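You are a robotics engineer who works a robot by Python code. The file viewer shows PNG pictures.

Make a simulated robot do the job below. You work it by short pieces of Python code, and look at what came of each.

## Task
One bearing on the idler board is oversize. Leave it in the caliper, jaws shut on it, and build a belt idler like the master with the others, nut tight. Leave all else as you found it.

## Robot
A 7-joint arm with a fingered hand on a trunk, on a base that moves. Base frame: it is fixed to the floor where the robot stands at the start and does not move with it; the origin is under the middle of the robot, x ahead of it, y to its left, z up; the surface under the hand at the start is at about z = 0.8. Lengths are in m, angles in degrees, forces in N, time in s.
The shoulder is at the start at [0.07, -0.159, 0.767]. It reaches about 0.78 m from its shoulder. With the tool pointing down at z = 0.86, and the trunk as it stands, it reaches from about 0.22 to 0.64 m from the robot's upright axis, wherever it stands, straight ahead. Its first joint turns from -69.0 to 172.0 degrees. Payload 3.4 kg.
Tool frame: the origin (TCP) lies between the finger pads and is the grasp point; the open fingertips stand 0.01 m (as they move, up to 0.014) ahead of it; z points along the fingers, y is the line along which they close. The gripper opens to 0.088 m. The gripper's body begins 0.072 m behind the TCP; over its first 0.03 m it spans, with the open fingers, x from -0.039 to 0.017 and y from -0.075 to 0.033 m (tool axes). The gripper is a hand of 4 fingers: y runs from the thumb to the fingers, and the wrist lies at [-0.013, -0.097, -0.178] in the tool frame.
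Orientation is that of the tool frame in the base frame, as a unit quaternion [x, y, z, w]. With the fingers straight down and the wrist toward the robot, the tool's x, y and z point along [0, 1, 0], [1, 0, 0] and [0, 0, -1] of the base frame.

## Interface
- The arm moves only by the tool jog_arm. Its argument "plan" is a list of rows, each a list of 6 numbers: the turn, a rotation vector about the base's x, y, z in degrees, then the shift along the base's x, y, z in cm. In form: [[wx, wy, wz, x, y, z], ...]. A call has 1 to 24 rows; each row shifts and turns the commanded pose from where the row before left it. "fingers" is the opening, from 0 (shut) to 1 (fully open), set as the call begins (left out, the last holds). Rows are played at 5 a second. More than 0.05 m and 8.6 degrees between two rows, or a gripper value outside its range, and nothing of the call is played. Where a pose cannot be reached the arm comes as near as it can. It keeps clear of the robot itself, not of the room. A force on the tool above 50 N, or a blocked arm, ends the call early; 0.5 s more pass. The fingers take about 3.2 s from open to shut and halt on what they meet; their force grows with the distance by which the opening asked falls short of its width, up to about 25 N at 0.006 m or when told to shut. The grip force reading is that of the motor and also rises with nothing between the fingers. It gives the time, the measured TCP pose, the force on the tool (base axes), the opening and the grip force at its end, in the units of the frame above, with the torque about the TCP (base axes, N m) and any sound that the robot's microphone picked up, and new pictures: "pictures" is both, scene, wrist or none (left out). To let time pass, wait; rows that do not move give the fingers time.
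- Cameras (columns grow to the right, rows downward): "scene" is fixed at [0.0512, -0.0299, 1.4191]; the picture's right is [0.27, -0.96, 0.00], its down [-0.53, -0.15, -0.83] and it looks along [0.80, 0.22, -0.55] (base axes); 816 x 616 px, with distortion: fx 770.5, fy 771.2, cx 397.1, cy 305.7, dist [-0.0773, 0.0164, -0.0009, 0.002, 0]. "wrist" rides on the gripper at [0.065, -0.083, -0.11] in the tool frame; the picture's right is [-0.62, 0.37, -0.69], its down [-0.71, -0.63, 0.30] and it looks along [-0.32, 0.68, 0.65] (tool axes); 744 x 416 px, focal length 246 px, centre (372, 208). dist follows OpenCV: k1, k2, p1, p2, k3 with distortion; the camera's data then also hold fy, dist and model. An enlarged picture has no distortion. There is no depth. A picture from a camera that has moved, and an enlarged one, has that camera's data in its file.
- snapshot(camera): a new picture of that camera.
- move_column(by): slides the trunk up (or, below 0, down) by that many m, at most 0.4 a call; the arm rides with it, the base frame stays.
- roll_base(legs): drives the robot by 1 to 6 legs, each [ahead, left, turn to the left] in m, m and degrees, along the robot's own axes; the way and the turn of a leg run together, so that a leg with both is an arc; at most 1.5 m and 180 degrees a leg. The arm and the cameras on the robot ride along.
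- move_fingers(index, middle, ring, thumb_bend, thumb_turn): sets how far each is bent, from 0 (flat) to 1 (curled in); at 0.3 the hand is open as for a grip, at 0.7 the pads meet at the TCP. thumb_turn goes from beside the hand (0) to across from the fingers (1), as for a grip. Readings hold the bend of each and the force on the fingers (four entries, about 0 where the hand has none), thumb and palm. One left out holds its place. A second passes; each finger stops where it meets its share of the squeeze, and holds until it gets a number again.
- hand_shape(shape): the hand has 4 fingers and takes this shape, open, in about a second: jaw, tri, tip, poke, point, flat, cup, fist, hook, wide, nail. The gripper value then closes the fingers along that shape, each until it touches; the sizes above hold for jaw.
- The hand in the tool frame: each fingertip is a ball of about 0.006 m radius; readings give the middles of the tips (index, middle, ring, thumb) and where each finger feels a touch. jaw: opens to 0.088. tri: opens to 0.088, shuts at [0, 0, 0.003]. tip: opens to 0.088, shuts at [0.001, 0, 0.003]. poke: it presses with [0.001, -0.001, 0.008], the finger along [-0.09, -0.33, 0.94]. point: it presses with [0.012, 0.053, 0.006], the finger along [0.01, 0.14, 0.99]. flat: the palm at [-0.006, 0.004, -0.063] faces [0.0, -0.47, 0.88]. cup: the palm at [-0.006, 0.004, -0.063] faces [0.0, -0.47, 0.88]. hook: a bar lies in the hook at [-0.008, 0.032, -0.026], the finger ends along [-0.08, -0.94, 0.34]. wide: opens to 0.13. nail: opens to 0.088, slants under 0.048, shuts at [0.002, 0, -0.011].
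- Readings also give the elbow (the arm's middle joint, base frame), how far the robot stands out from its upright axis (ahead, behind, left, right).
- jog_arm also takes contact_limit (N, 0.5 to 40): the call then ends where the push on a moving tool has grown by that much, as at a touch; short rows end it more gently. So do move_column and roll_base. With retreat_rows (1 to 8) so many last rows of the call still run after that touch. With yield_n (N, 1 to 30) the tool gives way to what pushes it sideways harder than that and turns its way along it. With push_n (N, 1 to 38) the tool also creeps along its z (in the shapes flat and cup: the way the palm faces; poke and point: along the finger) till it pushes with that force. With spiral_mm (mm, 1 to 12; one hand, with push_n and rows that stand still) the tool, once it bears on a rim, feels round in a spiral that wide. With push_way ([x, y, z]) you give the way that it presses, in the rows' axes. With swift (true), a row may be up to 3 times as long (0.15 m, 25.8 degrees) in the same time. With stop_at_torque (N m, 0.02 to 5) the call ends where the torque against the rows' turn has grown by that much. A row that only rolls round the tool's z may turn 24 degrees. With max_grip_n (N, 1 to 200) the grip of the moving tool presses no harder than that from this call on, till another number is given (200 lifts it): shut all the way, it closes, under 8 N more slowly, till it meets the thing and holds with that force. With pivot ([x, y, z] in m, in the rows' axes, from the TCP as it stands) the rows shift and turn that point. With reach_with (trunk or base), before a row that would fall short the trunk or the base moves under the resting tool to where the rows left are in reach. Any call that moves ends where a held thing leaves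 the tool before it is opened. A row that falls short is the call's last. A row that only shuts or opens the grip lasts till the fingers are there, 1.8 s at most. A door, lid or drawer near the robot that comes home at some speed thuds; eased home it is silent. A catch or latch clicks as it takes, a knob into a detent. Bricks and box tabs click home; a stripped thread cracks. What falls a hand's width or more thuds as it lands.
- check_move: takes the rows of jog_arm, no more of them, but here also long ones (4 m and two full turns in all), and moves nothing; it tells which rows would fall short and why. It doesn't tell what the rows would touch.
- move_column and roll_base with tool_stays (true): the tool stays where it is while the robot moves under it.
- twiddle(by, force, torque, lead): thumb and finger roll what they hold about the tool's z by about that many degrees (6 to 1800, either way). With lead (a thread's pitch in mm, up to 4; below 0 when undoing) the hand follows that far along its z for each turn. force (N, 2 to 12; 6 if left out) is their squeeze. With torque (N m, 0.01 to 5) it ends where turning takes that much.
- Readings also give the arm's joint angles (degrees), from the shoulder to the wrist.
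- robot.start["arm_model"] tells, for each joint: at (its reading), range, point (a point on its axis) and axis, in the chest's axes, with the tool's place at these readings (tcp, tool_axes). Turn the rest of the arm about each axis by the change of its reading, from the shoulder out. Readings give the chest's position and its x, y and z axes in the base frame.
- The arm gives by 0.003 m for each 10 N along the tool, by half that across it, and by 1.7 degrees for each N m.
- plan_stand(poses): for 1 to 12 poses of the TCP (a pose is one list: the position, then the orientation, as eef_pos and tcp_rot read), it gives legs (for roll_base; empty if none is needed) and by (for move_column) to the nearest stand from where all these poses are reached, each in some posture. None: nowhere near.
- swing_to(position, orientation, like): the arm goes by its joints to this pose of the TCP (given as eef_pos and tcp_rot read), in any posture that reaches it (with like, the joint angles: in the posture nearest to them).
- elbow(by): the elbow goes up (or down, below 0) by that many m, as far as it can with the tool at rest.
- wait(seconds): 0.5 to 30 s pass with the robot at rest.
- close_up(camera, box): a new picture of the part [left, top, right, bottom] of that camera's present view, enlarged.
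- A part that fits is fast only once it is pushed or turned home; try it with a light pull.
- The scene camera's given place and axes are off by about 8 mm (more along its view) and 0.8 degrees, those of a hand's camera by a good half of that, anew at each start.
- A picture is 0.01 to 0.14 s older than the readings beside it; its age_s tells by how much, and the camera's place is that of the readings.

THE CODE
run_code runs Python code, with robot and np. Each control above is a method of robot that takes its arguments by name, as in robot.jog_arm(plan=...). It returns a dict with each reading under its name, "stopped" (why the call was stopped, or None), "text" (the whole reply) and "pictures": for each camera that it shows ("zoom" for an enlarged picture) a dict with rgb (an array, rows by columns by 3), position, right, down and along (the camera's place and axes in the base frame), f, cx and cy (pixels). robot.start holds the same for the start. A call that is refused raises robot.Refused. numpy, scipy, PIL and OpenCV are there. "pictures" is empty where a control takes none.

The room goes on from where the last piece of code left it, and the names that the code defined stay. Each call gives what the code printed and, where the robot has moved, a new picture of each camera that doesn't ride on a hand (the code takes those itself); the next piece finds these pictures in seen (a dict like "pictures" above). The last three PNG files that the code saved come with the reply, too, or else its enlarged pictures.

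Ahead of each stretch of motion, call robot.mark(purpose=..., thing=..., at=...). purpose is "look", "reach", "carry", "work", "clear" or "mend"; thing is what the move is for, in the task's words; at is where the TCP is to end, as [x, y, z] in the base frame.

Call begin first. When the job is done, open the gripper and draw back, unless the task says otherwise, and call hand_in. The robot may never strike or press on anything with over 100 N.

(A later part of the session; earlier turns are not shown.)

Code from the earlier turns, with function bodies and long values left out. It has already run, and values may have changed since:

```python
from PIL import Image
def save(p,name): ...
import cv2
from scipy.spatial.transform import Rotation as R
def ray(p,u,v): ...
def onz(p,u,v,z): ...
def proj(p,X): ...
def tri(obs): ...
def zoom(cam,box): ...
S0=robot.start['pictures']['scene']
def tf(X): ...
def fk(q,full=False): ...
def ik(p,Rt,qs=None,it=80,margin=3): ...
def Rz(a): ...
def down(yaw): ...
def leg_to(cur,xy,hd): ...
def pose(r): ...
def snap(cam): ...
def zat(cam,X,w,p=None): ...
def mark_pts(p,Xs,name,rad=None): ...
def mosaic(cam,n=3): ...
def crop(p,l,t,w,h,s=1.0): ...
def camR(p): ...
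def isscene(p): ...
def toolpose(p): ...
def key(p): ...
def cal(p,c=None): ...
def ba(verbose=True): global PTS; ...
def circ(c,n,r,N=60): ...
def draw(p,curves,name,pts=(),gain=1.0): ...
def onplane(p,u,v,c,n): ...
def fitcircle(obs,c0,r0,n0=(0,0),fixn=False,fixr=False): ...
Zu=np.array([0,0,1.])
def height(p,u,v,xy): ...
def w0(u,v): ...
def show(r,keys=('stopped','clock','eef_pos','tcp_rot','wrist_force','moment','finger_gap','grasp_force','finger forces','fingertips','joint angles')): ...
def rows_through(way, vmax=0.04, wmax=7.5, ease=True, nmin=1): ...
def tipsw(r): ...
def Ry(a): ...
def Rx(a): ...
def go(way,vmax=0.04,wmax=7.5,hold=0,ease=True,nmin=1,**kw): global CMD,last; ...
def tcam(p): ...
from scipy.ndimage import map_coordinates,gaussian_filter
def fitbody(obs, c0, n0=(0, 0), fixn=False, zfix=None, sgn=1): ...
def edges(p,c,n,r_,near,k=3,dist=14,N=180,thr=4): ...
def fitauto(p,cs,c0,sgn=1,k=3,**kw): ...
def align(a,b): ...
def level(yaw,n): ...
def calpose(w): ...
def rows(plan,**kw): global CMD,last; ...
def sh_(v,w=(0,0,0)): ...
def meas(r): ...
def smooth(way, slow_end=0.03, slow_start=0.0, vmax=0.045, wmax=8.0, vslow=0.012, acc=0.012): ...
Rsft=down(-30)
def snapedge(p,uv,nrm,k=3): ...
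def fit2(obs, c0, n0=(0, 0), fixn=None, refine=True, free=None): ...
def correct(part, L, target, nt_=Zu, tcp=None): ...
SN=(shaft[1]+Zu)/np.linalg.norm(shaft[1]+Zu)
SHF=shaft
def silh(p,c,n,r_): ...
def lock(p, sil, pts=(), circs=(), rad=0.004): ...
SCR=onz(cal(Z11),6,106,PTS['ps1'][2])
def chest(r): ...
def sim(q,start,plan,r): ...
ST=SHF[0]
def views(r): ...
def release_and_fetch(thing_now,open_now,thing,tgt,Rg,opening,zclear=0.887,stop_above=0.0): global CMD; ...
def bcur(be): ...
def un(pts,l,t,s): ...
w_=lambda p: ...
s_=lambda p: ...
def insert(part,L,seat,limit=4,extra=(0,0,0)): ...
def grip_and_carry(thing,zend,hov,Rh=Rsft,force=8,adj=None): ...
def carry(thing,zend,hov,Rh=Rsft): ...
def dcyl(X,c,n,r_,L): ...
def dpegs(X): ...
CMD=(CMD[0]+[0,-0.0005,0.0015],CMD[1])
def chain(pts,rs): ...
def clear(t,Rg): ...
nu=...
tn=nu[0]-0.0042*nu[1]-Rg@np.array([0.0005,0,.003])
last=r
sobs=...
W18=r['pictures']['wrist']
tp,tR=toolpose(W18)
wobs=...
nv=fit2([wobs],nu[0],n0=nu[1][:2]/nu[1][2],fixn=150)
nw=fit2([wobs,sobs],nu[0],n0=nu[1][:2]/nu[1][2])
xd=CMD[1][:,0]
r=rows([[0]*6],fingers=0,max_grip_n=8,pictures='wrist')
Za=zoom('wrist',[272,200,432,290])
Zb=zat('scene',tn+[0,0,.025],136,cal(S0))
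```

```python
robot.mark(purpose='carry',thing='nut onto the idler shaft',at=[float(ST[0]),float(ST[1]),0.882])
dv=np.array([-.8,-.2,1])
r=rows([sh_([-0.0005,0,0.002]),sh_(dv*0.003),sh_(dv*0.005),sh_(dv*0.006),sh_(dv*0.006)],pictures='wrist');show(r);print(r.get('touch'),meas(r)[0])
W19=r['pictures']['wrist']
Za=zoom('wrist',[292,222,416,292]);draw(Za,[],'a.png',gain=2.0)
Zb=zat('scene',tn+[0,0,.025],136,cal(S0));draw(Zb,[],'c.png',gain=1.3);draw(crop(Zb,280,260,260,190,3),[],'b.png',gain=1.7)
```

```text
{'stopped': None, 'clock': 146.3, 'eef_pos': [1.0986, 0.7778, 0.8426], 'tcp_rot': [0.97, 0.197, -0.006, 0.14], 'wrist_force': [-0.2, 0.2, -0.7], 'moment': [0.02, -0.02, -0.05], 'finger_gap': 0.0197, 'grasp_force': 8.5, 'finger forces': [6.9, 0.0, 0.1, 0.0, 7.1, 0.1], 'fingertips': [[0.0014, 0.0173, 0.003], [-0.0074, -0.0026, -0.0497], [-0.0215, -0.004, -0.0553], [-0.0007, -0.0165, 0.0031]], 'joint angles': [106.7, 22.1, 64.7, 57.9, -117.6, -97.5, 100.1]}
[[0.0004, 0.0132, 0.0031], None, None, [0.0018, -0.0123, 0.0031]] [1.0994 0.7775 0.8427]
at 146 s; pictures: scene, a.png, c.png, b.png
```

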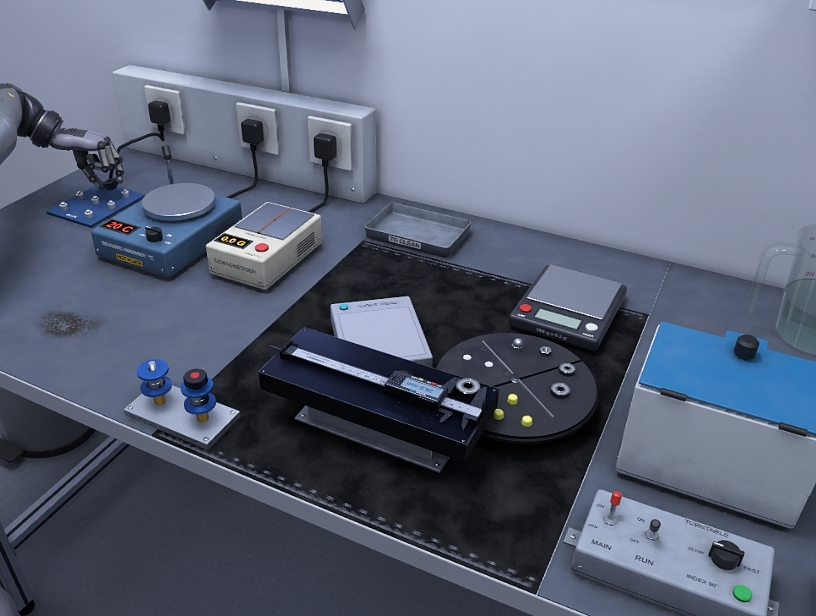

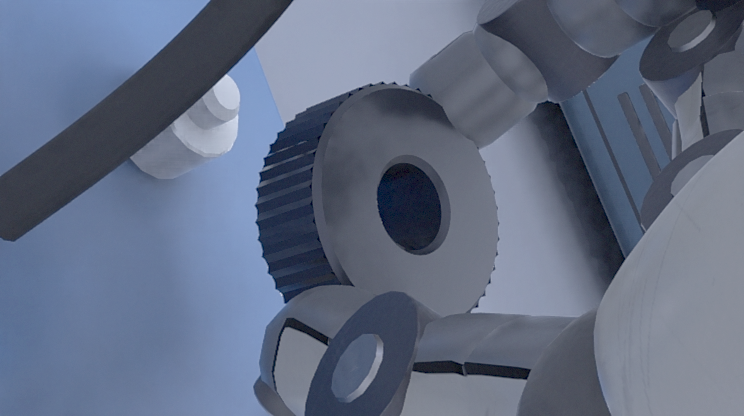

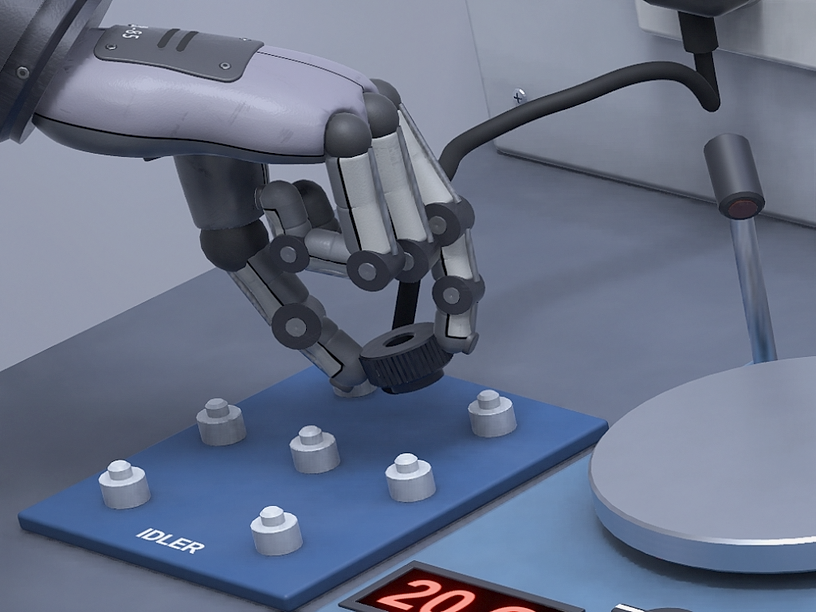

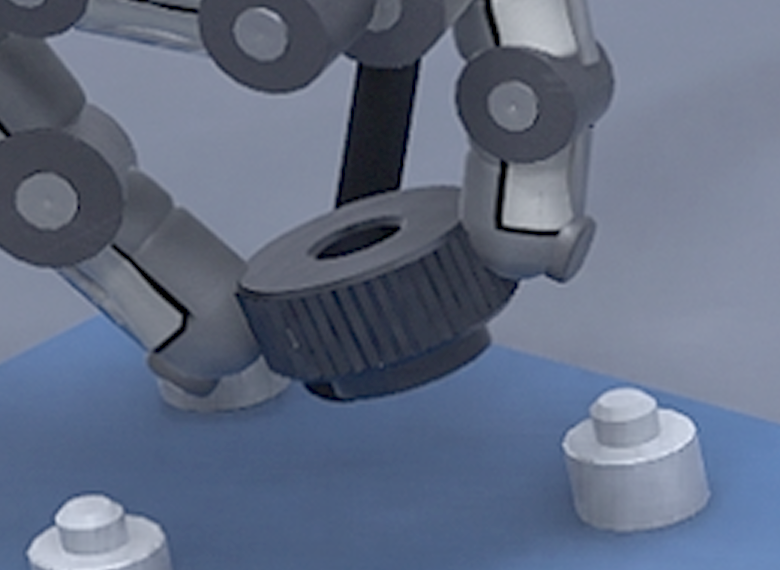

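```python
Rh=Rsft;hov=ST-Rh@np.array([0.0008,0.0004,0])+0.024*Zu
p0,R0=CMD;mid=R.from_matrix([Rh,R0]).mean(weights=[.45,.55]).as_matrix()
way=[(p0+[-0.025,-0.007,0.03],R0),(p0+[-0.12,-0.055,0.08],mid),(hov+[0.06,0.06,0.027],Rh),(hov+[0.008,0.008,0.010],Rh),(hov,Rh)]
plan=smooth(way,slow_end=0.005,vslow=0.009);t=robot.check_move(plan=plan)['text'];print(len(plan),t[:40]);assert t.startswith('every row')
r=rows(plan,pictures='wrist');print(r['text']);print(CMD[0],meas(r)[0])
Za,Zb=views(r);draw(crop(Za,260,80,310,220,2.6),[],'a.png',gain=1.9);draw(crop(Zb,280,160,230,210,3.4),[],'c.png',gain=1.9)
```

```text
17 every row is in reach
fingertips at the 
clock: 151.0
eef_pos: [0.6405, 0.4161, 0.8929]
tcp_rot: [0.868, 0.496, 0.003, 0.0]
wrist_force: [0.1, 1.2, -0.2]
moment: [0.0, -0.03, -0.01]
finger_gap: 0.0197
grasp_force: 7.9
shape: tip
bend: [0.6, 1.0, 1.0, 0.62, 1.0]
finger forces: [7.0, 0.0, 0.0, 0.0, 7.0, 0.0]
fingertips: [[0.0014, 0.0173, 0.003], [-0.0074, -0.0026, -0.0497], [-0.0215, -0.004, -0.0553], [-0.0007, -0.0165, 0.0031]]
touch: [[0.0005, 0.0133, 0.0027], -, -, [0.0009, -0.0123, 0.0035]]
joint angles: [120.8, 132.2, 108.6, 105.1, -102.1, -97.4, -1.5]
elbow: [0.3854, 0.5936, 0.8713]
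joints allow a turn about the tool's z of: [220.0, -140.0]
trunk travel left (down, up): [-0.571, 0.269]
robot x, y, heading: [0.4393, 0.984, 3.6]
stands out: [0.255, 0.249, 0.254, 0.625]
chest position: [0.4403, 0.9807, 0.9485]
chest axes: [[0.998, 0.0631, 0.0008], [-0.0631, 0.998, 0.002], [-0.0006, -0.0021, 1.0]]
[0.6416 0.4166 0.8936] [0.6414 0.4165 0.8935]
at 151 s; pictures: scene, b.png, a.png, c.png
```

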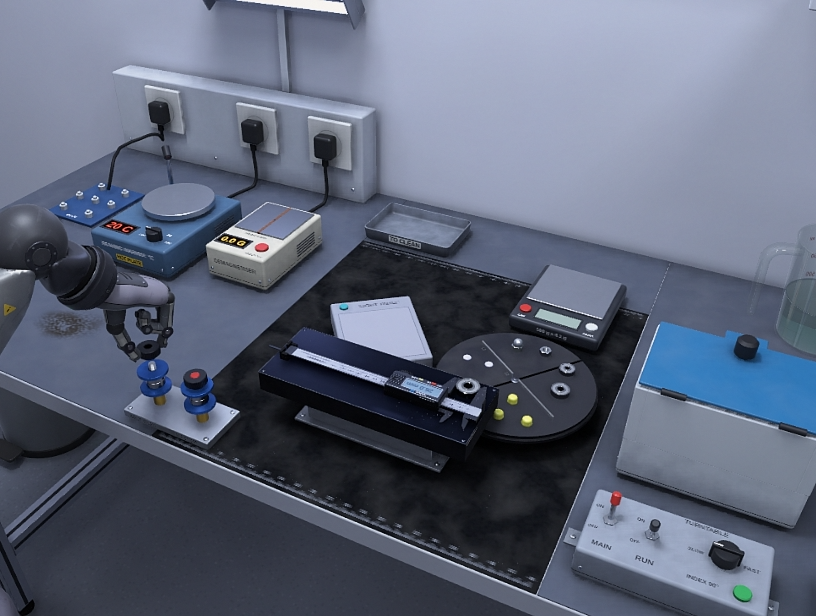

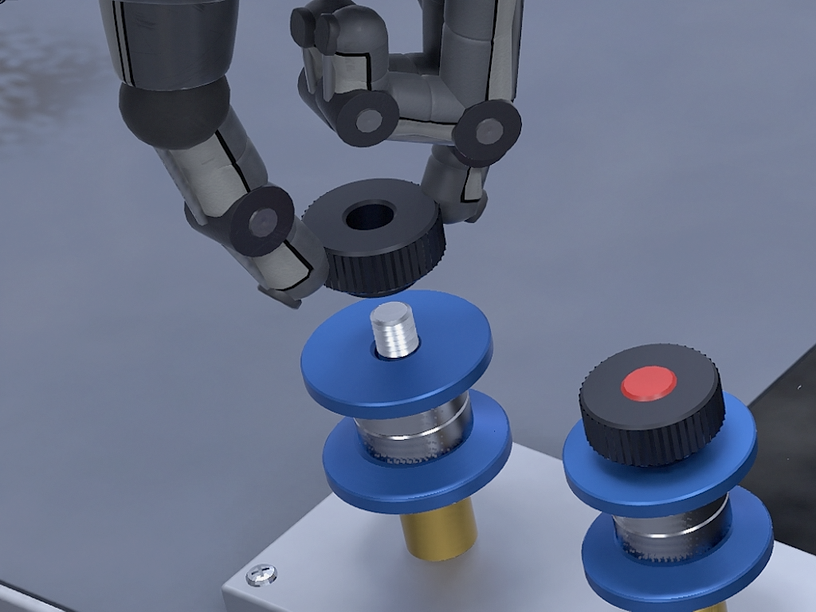

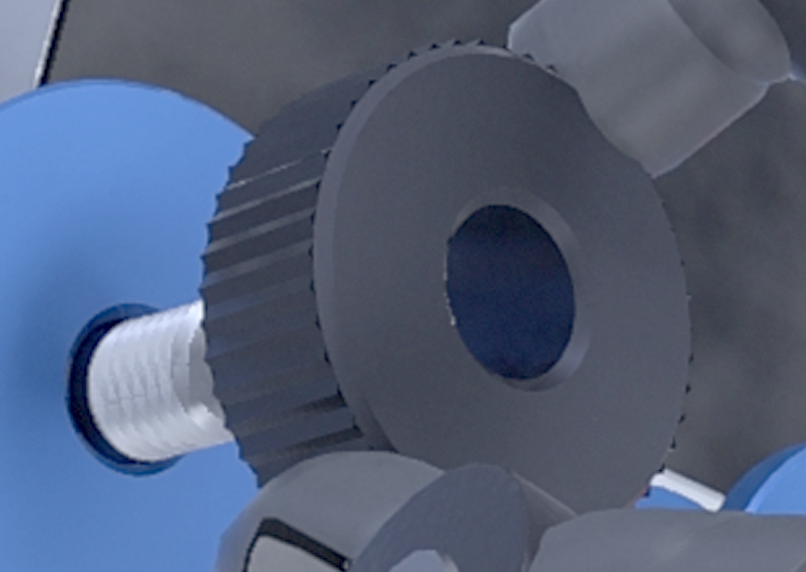

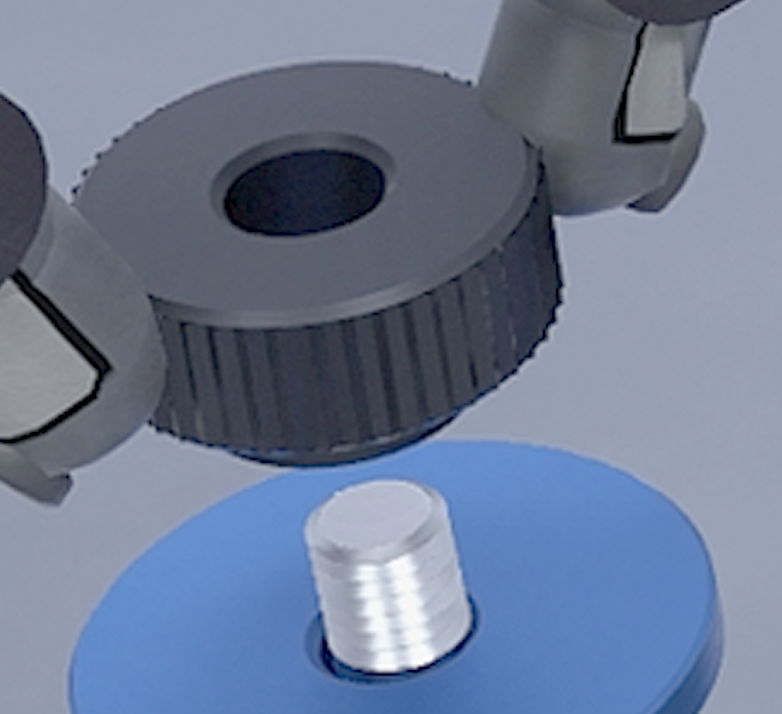

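```python
w_=lambda p:un(p,260,80,2.6);s_=lambda p:un(p,280,160,3.4)
im=np.asarray(Za['rgb']);print(proj(cal(Za),SCR))
lock(Za,w_([(140,316),(165,309),(190,303),(165,459),(195,451),(220,444)]),circs=[(.0085,.004,w_([(87,385),(95,345),(100,432)]))],rad=.0039)
cw,cs_=cal(Za),cal(Zb)
WN=[(0,.0118,w_([(331,250),(345,160),(390,85),(470,52),(345,355),(380,425)])),(.0008,.0126,w_([(315,250),(330,160),(378,82),(470,44),(330,358),(360,425),(675,235),(690,320),(683,405)])),(.0092,.0128,w_([(203,280),(216,200),(207,345),(228,425)])),(.0008,.004,w_([(500,205),(550,235),(574,300),(560,355),(520,379)])),(0,.0048,w_([(445,275),(497,187),(590,300),(530,391)]))]
nn=fit2([(cw,WN),
 (cs_,[(0,.0118,s_([(170,98),(250,70),(340,61),(420,68),(200,308),(300,308),(420,278),(500,225)])),(.0008,.0126,s_([(200,324),(300,326),(420,295),(505,243),(541,175),(80,200)])),(.0092,.0128,s_([(200,445),(300,450),(420,423),(510,372),(558,312)])),(0,.0048,s_([(209,200),(305,132),(396,170),(305,235)])),(.0008,.004,s_([(224,205),(305,150),(385,180)]))])],CMD[0])
print('bottom-shaft',(nn[0]-.014*nn[1]-ST)*1e3)
tp,tR=calpose(Za);print('tool',tp,'nut in tool',tR.T@(nn[0]-tp)*1e3,tR.T@nn[1])
def ncur(nn): return [circ(nn[0]-h*nn[1],nn[1],r_) for h,r_ in [(0,.0048),(.0008,.0126),(.0092,.0128),(.014,.0085)]]+[circ(ST,Zu,.0031),circ(ST-.0085*SHF[1],Zu,.004)]
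draw(crop(cw,260,80,310,220,2.6),ncur(nn),'a.png',gain=1.9);draw(crop(cs_,280,160,230,210,3.4),ncur(nn),'b.png',gain=1.9)
```

```text
[[ 78.7087 102.0435]]
lock [-1.2171 -0.1558 -0.1889] [-0.0026  0.049  -0.0318] res [-0.5  0.   0.2  0.4 -0.1 -0.   0.2 -0.4  0.2]
fit [642.44 417.05 893.39] [ 0.0149 -0.0131  0.9998] tilt 1.14 rms 1.41 max 3.8 []
bottom-shaft [-0.1489  0.1041  9.7972]
tool [0.6409 0.4166 0.894 ] nut in tool [1.1262 1.0924 0.5802] [ 0.0008  0.0212 -0.9998]
at 151 s; pictures: a.png, b.png
```

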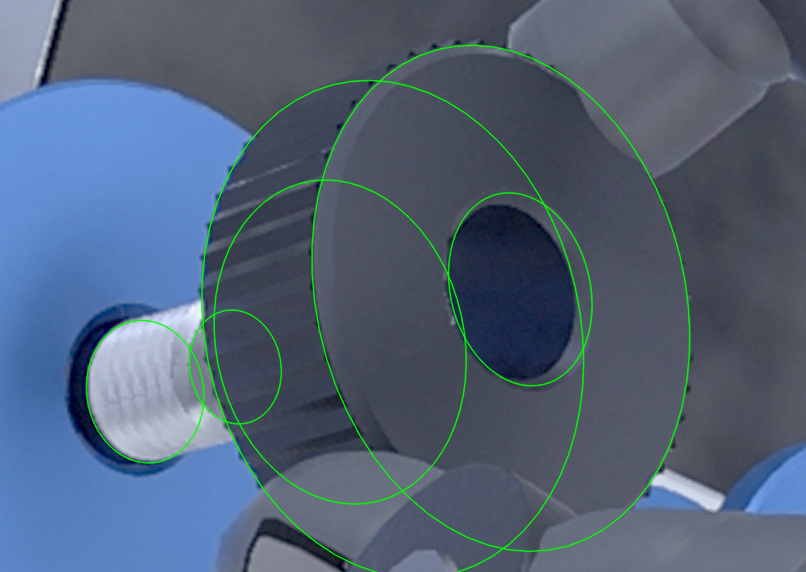

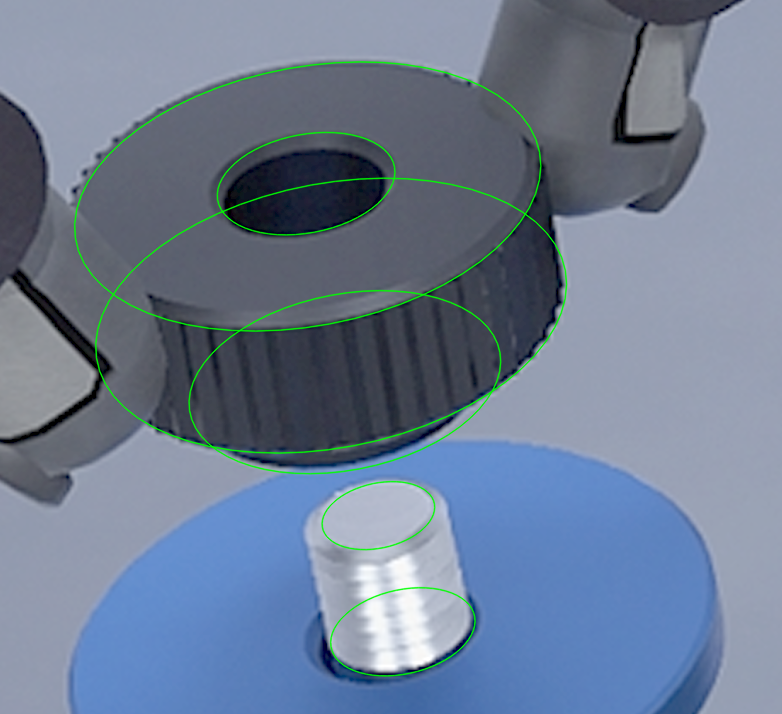

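```python
g=correct(nn,.014,ST+0.002*Zu,SN);d=g[0]-CMD[0];w=np.degrees(R.from_matrix(g[1]@CMD[1].T).as_rotvec());print(d,w)
r=rows([sh_(d/2,w/2)]*2+[sh_(-0.001*Zu)]*9,contact_limit=3,pictures='wrist');print(r['text']);print(meas(r)[0])
Za,Zb=views(r);draw(crop(Zb,280,200,230,210,3.4),[],'c.png',gain=1.9)
```

```text
[-0.      0.     -0.0078] [-0.5074 -0.7478 -0.0022]
clock: 153.8
eef_pos: [0.6399, 0.4164, 0.8793]
tcp_rot: [0.868, 0.496, 0.006, 0.006]
wrist_force: [0.1, -0.8, 0.7]
moment: [-0.01, 0.0, 0.0]
finger_gap: 0.0196
grasp_force: 7.7
shape: tip
bend: [0.6, 1.0, 1.0, 0.62, 1.0]
finger forces: [7.8, 0.1, 0.1, 0.0, 7.2, 0.0]
fingertips: [[0.0014, 0.0173, 0.003], [-0.0074, -0.0026, -0.0497], [-0.0215, -0.004, -0.0553], [-0.0007, -0.0165, 0.0031]]
touch: [[-0.0005, 0.013, 0.0027], -, -, [-0.0002, -0.0123, 0.0025]]
joint angles: [121.7, 134.5, 106.3, 106.6, -102.4, -94.9, -1.9]
elbow: [0.38, 0.601, 0.8649]
joints allow a turn about the tool's z of: [230.0, -150.0]
trunk travel left (down, up): [-0.572, 0.268]
robot x, y, heading: [0.4393, 0.9839, 3.6]
stands out: [0.255, 0.249, 0.254, 0.625]
chest position: [0.4403, 0.9807, 0.9484]
chest axes: [[0.998, 0.0631, 0.0008], [-0.0631, 0.998, 0.002], [-0.0007, -0.002, 1.0]]
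stopped in row 11: the force on the tool changed by as much as was asked; the commanded pose now lies on the row's line, as far along as the tool got
[0.6412 0.4165 0.8803]
at 154 s; pictures: scene, a.png, b.png, c.png
```

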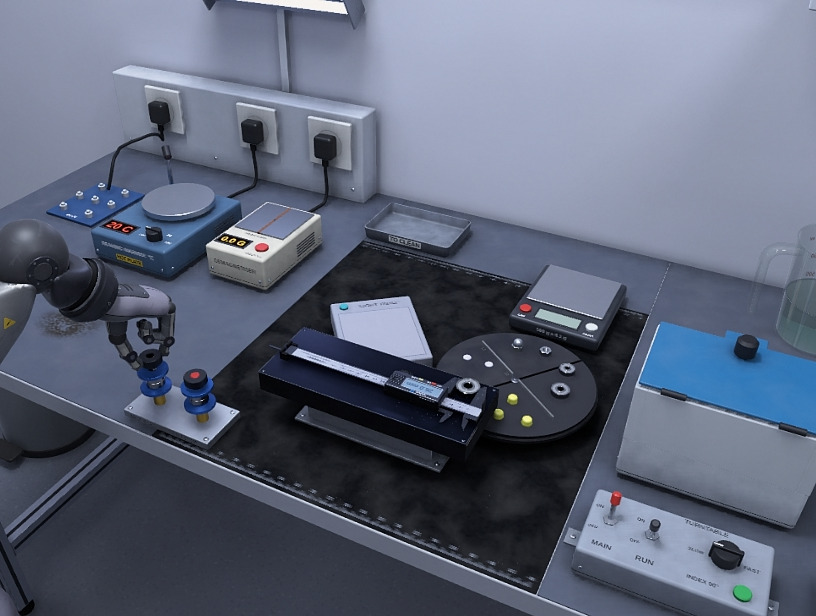

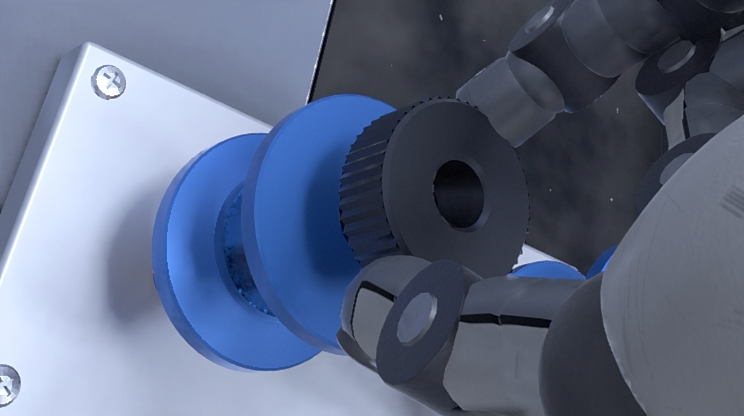

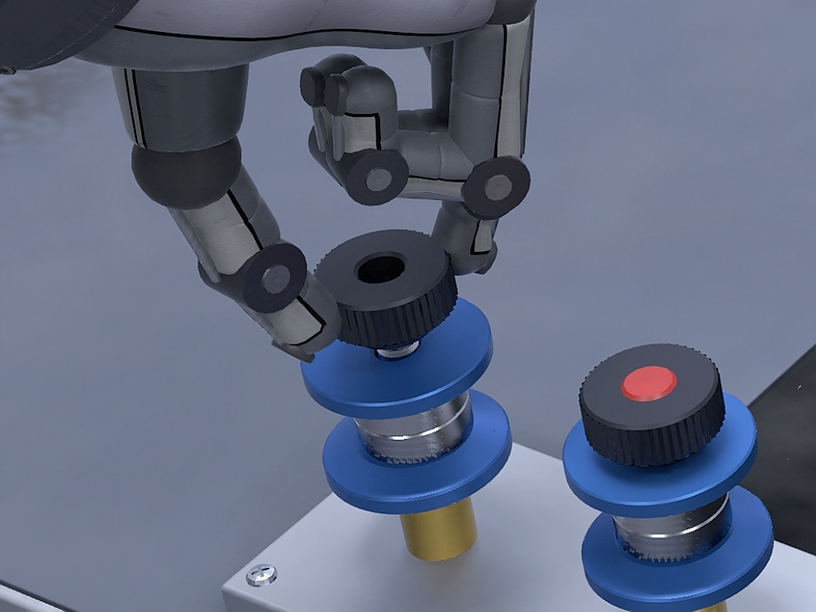

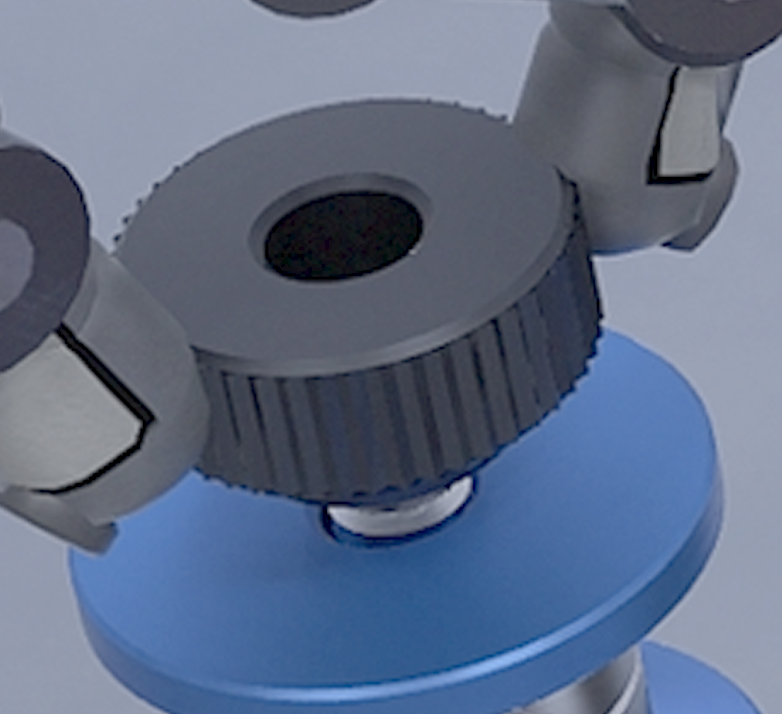

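```python
def nut_h(Zb,u,v): 
    o,d=ray(cal(Zb),u,v);c,n=SHF;A=np.stack([d,-n],1);t=np.linalg.lstsq(A,c-o,rcond=None)[0];return t[1]*1e3,np.linalg.norm(o+t[0]*d-c-t[1]*n)*1e3
print('nut top above tip',nut_h(Zb,380.6,267.1))
TEMPL=np.asarray(Zb['rgb'])[245:290,348:414].astype('uint8').copy()
def nut_find(Zb):
    m=cv2.matchTemplate(np.asarray(Zb['rgb']).astype('uint8')[220:350,320:450],TEMPL,cv2.TM_CCOEFF_NORMED);m4=cv2.resize(m,None,fx=8,fy=8,interpolation=cv2.INTER_CUBIC)
    _,s,_,(x,y)=cv2.minMaxLoc(m4);u=(x+.5)/8-.5+320-348+380.6;v=(y+.5)/8-.5+220-245+267.1;return round(s,2),round(u,1),round(v,1),np.round(nut_h(Zb,u,v),2)
robot.mark(purpose='work',thing='nut: run it down the thread and tighten',at=[0.641,0.4165,0.874])
r=robot.twiddle(by=360,force=6,lead=1.25);last=r;print(r['text'])
Za,Zb=views(r);draw(crop(Zb,280,200,230,210,3.4),[],'c.png',gain=1.9);print(nut_find(Zb))
```

```text
nut top above tip (np.float64(11.005189016513508), np.float64(0.23600820502617126))
clock: 174.3
eef_pos: [0.6411, 0.417, 0.8778]
tcp_rot: [0.868, 0.496, 0.006, 0.005]
wrist_force: [-0.4, -0.3, 0.5]
moment: [-0.01, 0.0, 0.0]
finger_gap: 0.0249
grasp_force: 0.1
shape: tip
bend: [0.57, 0.96, 0.98, 0.63, 1.0]
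finger forces: [0.1, 0.0, 0.0, 0.1, 0.0, 0.1]
fingertips: [[0.0066, 0.0208, 0.0036], [-0.0071, -0.003, -0.0436], [-0.0209, -0.0049, -0.0501], [-0.0061, -0.0187, 0.0026]]
joint angles: [121.7, 134.6, 106.1, 106.7, -102.5, -94.8, -2.0]
elbow: [0.3786, 0.6032, 0.8643]
trunk travel left (down, up): [-0.572, 0.268]
robot x, y, heading: [0.4393, 0.984, 3.6]
stands out: [0.255, 0.249, 0.254, 0.625]
chest position: [0.4402, 0.9808, 0.9485]
chest axes: [[0.998, 0.0631, 0.0008], [-0.0631, 0.998, 0.0019], [-0.0007, -0.002, 1.0]]
fingers rolled: 361.0
strokes: 10
(0.99, 382.2, 274.0, array([9.31, 0.22]))
at 174 s; pictures: scene, a.png, b.png, c.png
```

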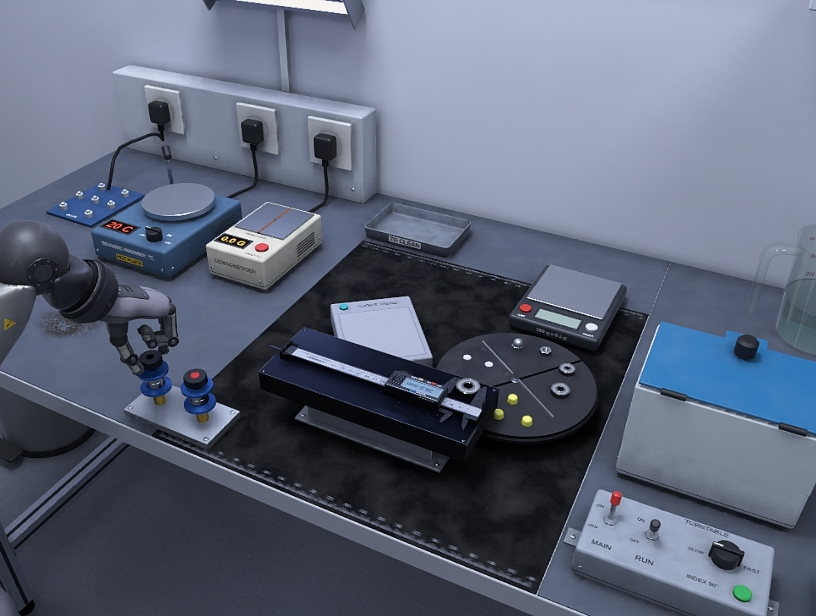

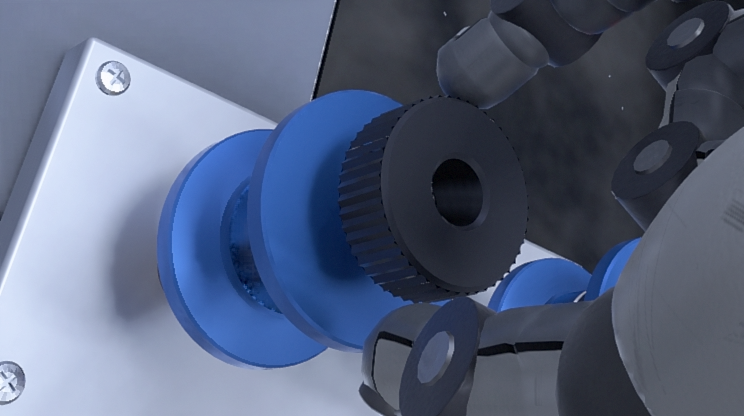

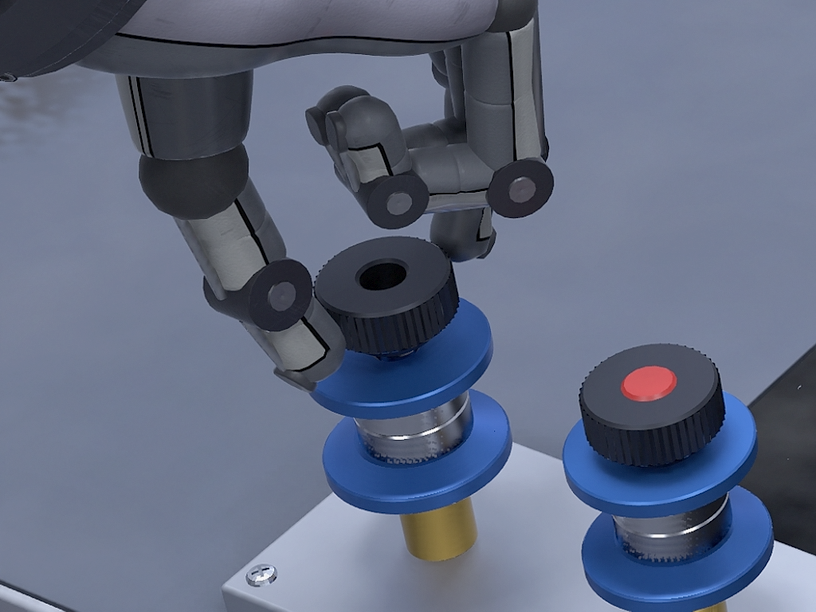

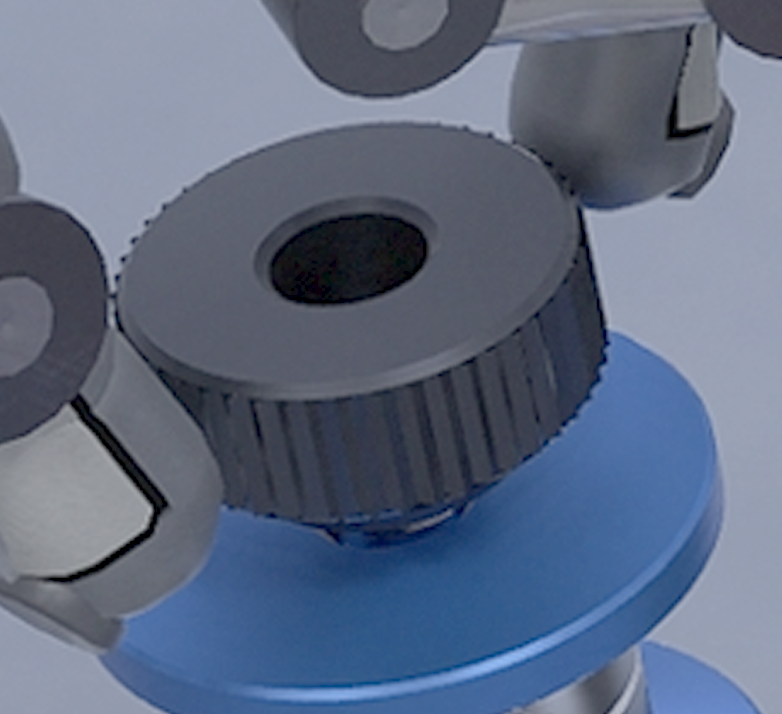

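```python
r=rows([sh_([0.0003,0,-0.0016])]);show(r)
r=robot.twiddle(by=1200,force=7,lead=1.25,torque=0.25);last=r;print(r['text'])
Za,Zb=views(r);draw(crop(Zb,280,200,230,210,3.4),[],'c.png',gain=1.9);print(nut_find(Zb))
```

```text
{'stopped': None, 'clock': 174.9, 'eef_pos': [0.6406, 0.4171, 0.8775], 'tcp_rot': [0.868, 0.496, 0.006, 0.005], 'wrist_force': [-0.2, -0.6, 0.4], 'moment': [-0.03, -0.02, 0.01], 'finger_gap': 0.028, 'grasp_force': 0.2, 'finger forces': [0.0, 0.0, 0.1, 0.0, 0.1, 0.1], 'fingertips': [[-0.0001, 0.0215, 0.0043], [-0.0073, -0.0031, -0.0403], [-0.0214, -0.0059, -0.0452], [-0.0004, -0.022, 0.0025]], 'joint angles': [121.8, 134.9, 105.9, 106.9, -102.5, -94.5, -2.0]}
clock: 284.3
eef_pos: [0.6417, 0.4148, 0.8833]
tcp_rot: [0.971, 0.239, 0.014, 0.01]
wrist_force: [-0.2, -2.2, -0.4]
mean force: [1.13, -2.18, -0.33]
moment: [-0.01, 0.03, -0.03]
finger_gap: 0.007
grasp_force: 24.6
shape: tip
bend: [0.66, 1.0, 1.0, 0.77, 1.0]
finger forces: [0.0, 0.0, 0.1, 0.0, 0.0, 0.0]
fingertips: [[-0.0005, 0.0108, 0.0021], [-0.0066, -0.0028, -0.0483], [-0.021, -0.0031, -0.055], [0.0031, 0.0077, -0.0023]]
joint angles: [76.8, 145.6, 112.4, 116.0, -98.1, -68.1, 43.2]
elbow: [0.3265, 0.6374, 1.0096]
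trunk travel left (down, up): [-0.572, 0.268]
robot x, y, heading: [0.4393, 0.984, 3.6]
stands out: [0.255, 0.249, 0.254, 0.62]
chest position: [0.4403, 0.9805, 0.9483]
chest axes: [[0.998, 0.0631, 0.0008], [-0.0631, 0.998, 0.0022], [-0.0006, -0.0023, 1.0]]
fingers rolled: 1053.0
strokes: 25
stopped: the grip shut on nothing
(0.8, 385.0, 287.5, array([6.  , 0.21]))
at 285 s; pictures: scene, a.png, b.png, c.png
```

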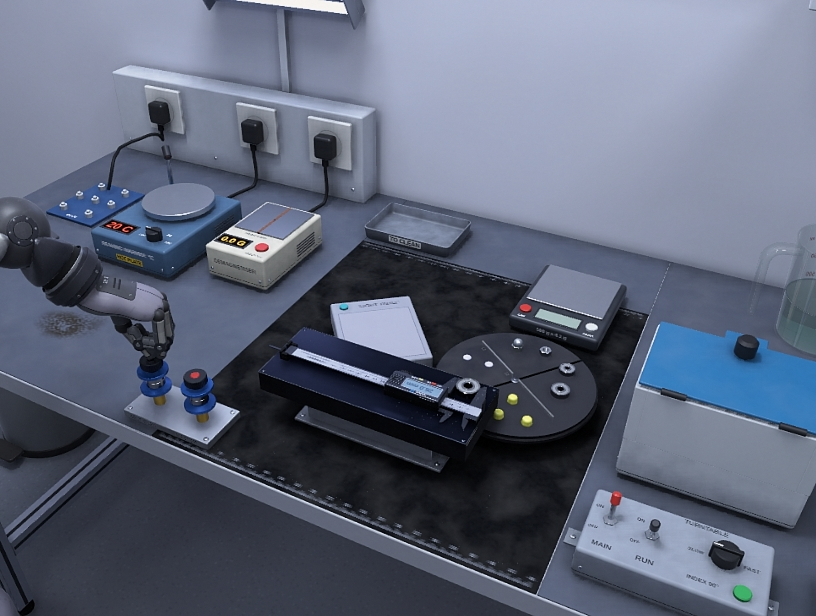

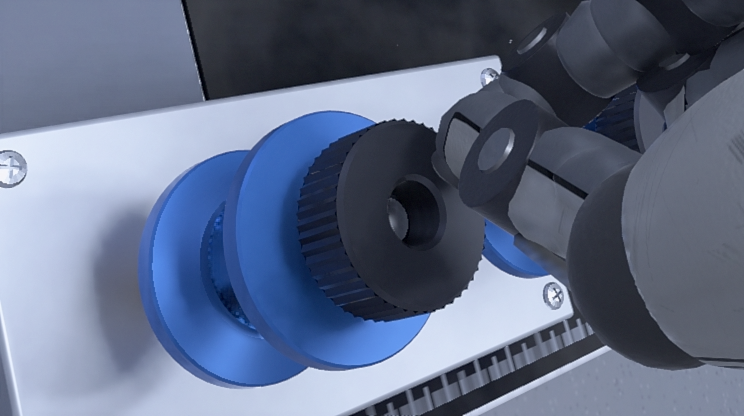

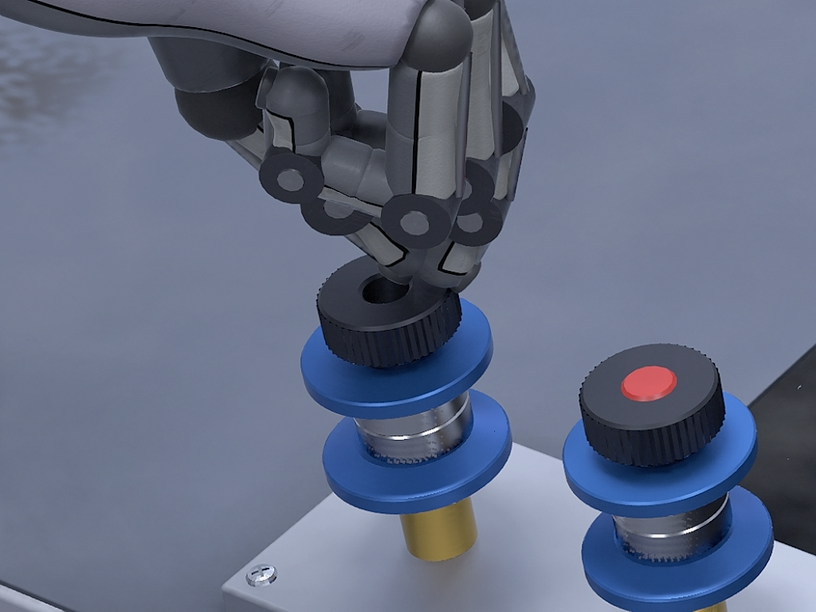

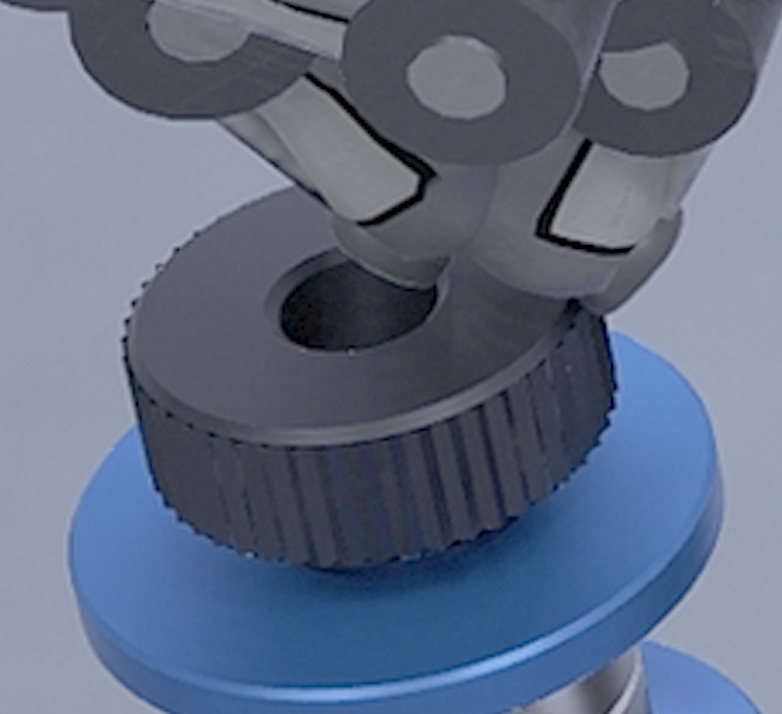

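```python
Wn=snap('wrist');CMD=((pose(last)[0]+toolpose(Wn)[0])/2,pose(last)[1]);print(CMD[0])
tg=np.r_[ST[:2],ST[2]+0.006-0.005+0.003]
robot.mark(purpose='mend',thing='nut: grip anew after the pinch slid off',at=list(map(float,tg)))
way=[(CMD[0]+[0,0.0005,0.006],down(-58)),(np.r_[ST[:2],0.893],down(-15))]
plan=rows_through([CMD]+way,vmax=0.006,wmax=8,ease=False);t=robot.check_move(plan=plan+[sh_(tg-way[-1][0])]+[sh_([0,0,0],[0,0,-8])]*7)['text'];print(len(plan),t)
assert t.startswith('every row')
r=rows(plan,fingers=0.5);show(r)
r=robot.hand_shape(shape='tri');last=r
r=rows([sh_(-0.002*Zu)]*4+[[0]*6]*5,fingers=0.40,pictures='wrist');show(r);print(CMD[0],meas(r)[0],r['elbow'])
Za,Zb=views(r)
NT=(ST+0.006*SN,SN)
draw(Za,[circ(NT[0]-h*SN,SN,r_) for h,r_ in [(0,.0048),(.0008,.0126),(.014,.018)]],'a.png',gain=1.8)
```

```text
[0.6417 0.4149 0.8836]
7 every row is in reach
fingertips at the last pose, as now bent (base frame): [[0.646, 0.407, 0.87], [0.634, 0.419, 0.915], [0.621, 0.416, 0.921], [0.643, 0.417, 0.872]]
{'stopped': None, 'clock': 287.4, 'eef_pos': [0.6425, 0.4176, 0.894], 'tcp_rot': [0.792, 0.611, 0.001, -0.001], 'wrist_force': [-0.4, 0.2, -0.7], 'moment': [-0.02, -0.02, -0.05], 'finger_gap': 0.0434, 'grasp_force': 0.0, 'finger forces': [0.0, 0.0, 0.0, 0.1, 0.1, 0.0], 'fingertips': [[0.0002, 0.0276, 0.0034], [-0.0061, -0.0028, -0.0392], [-0.0207, -0.0063, -0.0459], [0.0002, -0.0294, 0.0024]], 'joint angles': [93.6, 137.7, 112.0, 99.0, -76.4, -79.6, -19.1]}
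{'stopped': None, 'clock': 290.3, 'eef_pos': [0.6416, 0.4184, 0.8847], 'tcp_rot': [0.792, 0.611, 0.001, -0.001], 'wrist_force': [0.0, -0.5, -0.4], 'moment': [0.03, 0.01, -0.01], 'finger_gap': 0.0352, 'grasp_force': 0.0, 'finger forces': [0.0, 0.0, 0.0, 0.0, 0.1, 0.0], 'fingertips': [[0.0072, 0.023, 0.0029], [-0.0067, 0.0239, 0.003], [-0.0207, -0.0063, -0.0459], [-0.0002, -0.0243, 0.0025]], 'joint angles': [94.1, 138.2, 110.6, 99.6, -76.7, -78.6, -19.3]}
[0.6424 0.4171 0.885 ] [0.6417 0.4185 0.8852] [0.3434, 0.6099, 0.9479]
at 290 s; pictures: scene, b.png, a.png
```

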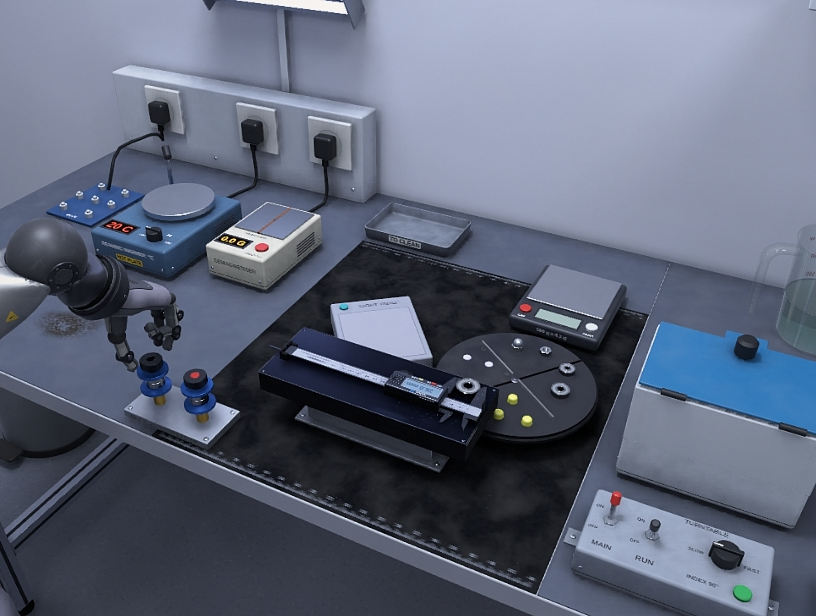

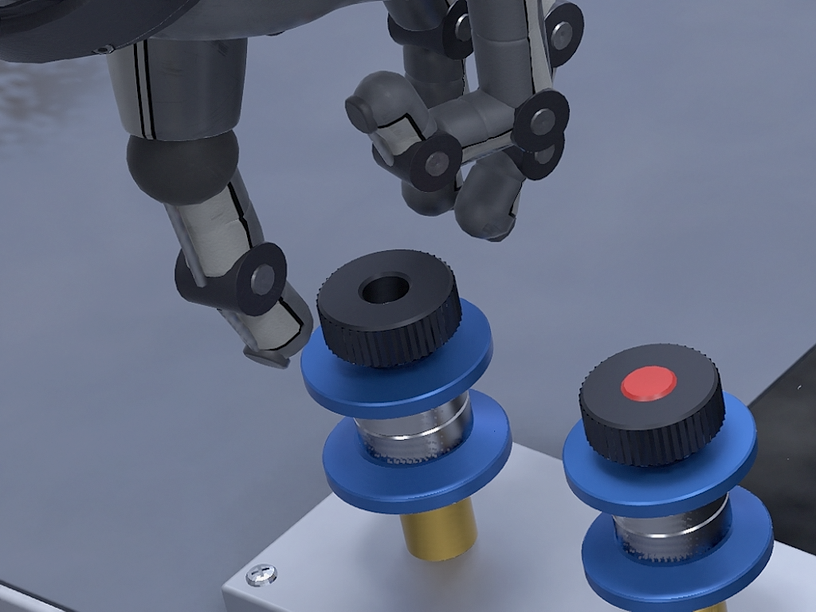

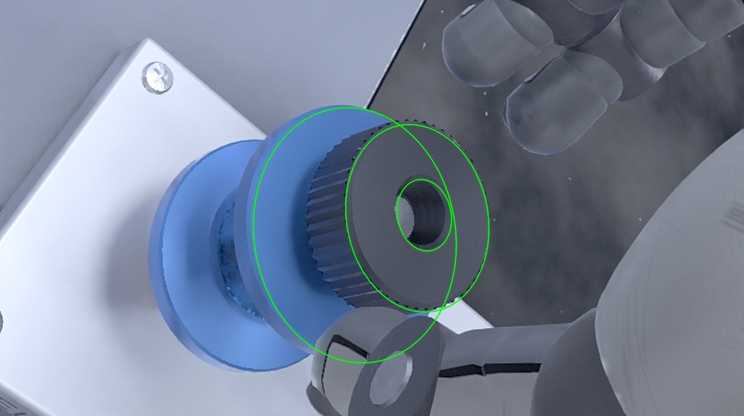

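```python
def fit_on_axis(p,c0,model,k=3):
    obs=[]
    for h,r_,angs in model:
        o=np.array(p['position']);w=o-c0;w[2]=0;w/=np.linalg.norm(w);e=np.cross(Zu,w)
        X=[c0-h*SN+r_*(np.cos(np.radians(a))*w+np.sin(np.radians(a))*e) for a in angs];obs.append((h,r_,proj(p,X)))
    return obs
def stack_heights(Zb,base):
    p=cal(Zb);out={}
    for name,z0,model in [('nut',.006,[(0,.0118,range(130,231,10)),(.0008,.0126,range(-60,61,10))]),('upper',-.0083,[(.0004,.018,range(-60,61,10)),(.0032,.018,list(range(-70,-40,6))+list(range(-20,21,8)))])]:
        best=[]
        im=gaussian_filter(np.asarray(p['rgb']).astype(float)**.6,(.7,.7,0))
        for dz in np.arange(-.0012,.00121,.00005):
            sc=0
            for h,r_,P in fit_on_axis(p,base+(z0+dz)*SN,model):
                g=np.stack([map_coordinates(im[...,ch],[P[:,1]-.5+.6,P[:,0]-.5],order=1)-map_coordinates(im[...,ch],[P[:,1]-.5-.6,P[:,0]-.5],order=1) for ch in range(3)],1);sc+=np.linalg.norm(g,axis=1).mean()
            best.append((sc,(z0+dz)*1e3))
        out[name]=round(float(max(best)[1]),2)
    return out
cB=cal(Zb);MS=onz(cB,650,384,ST[2]+.0067)-.0067*SN;print(MS,np.linalg.norm(MS-ST))
print('ours',stack_heights(Zb,ST),'master',stack_heights(Zb,MS))
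A=crop(Zb,285,235,230,200,3)['rgb'];B=crop(Zb,548,330,230,200,3)['rgb']
Image.fromarray((255*(np.hstack([A,B])/255.)**.55).astype('uint8')).save('a.png')
ZB0=Zb
```

```text
[0.6295 0.3537 0.8696] 0.06468645822099355
ours {'nut': 6.15, 'upper': -8.55} master {'nut': 6.95, 'upper': -7.3}
at 290 s; pictures: a.png
```

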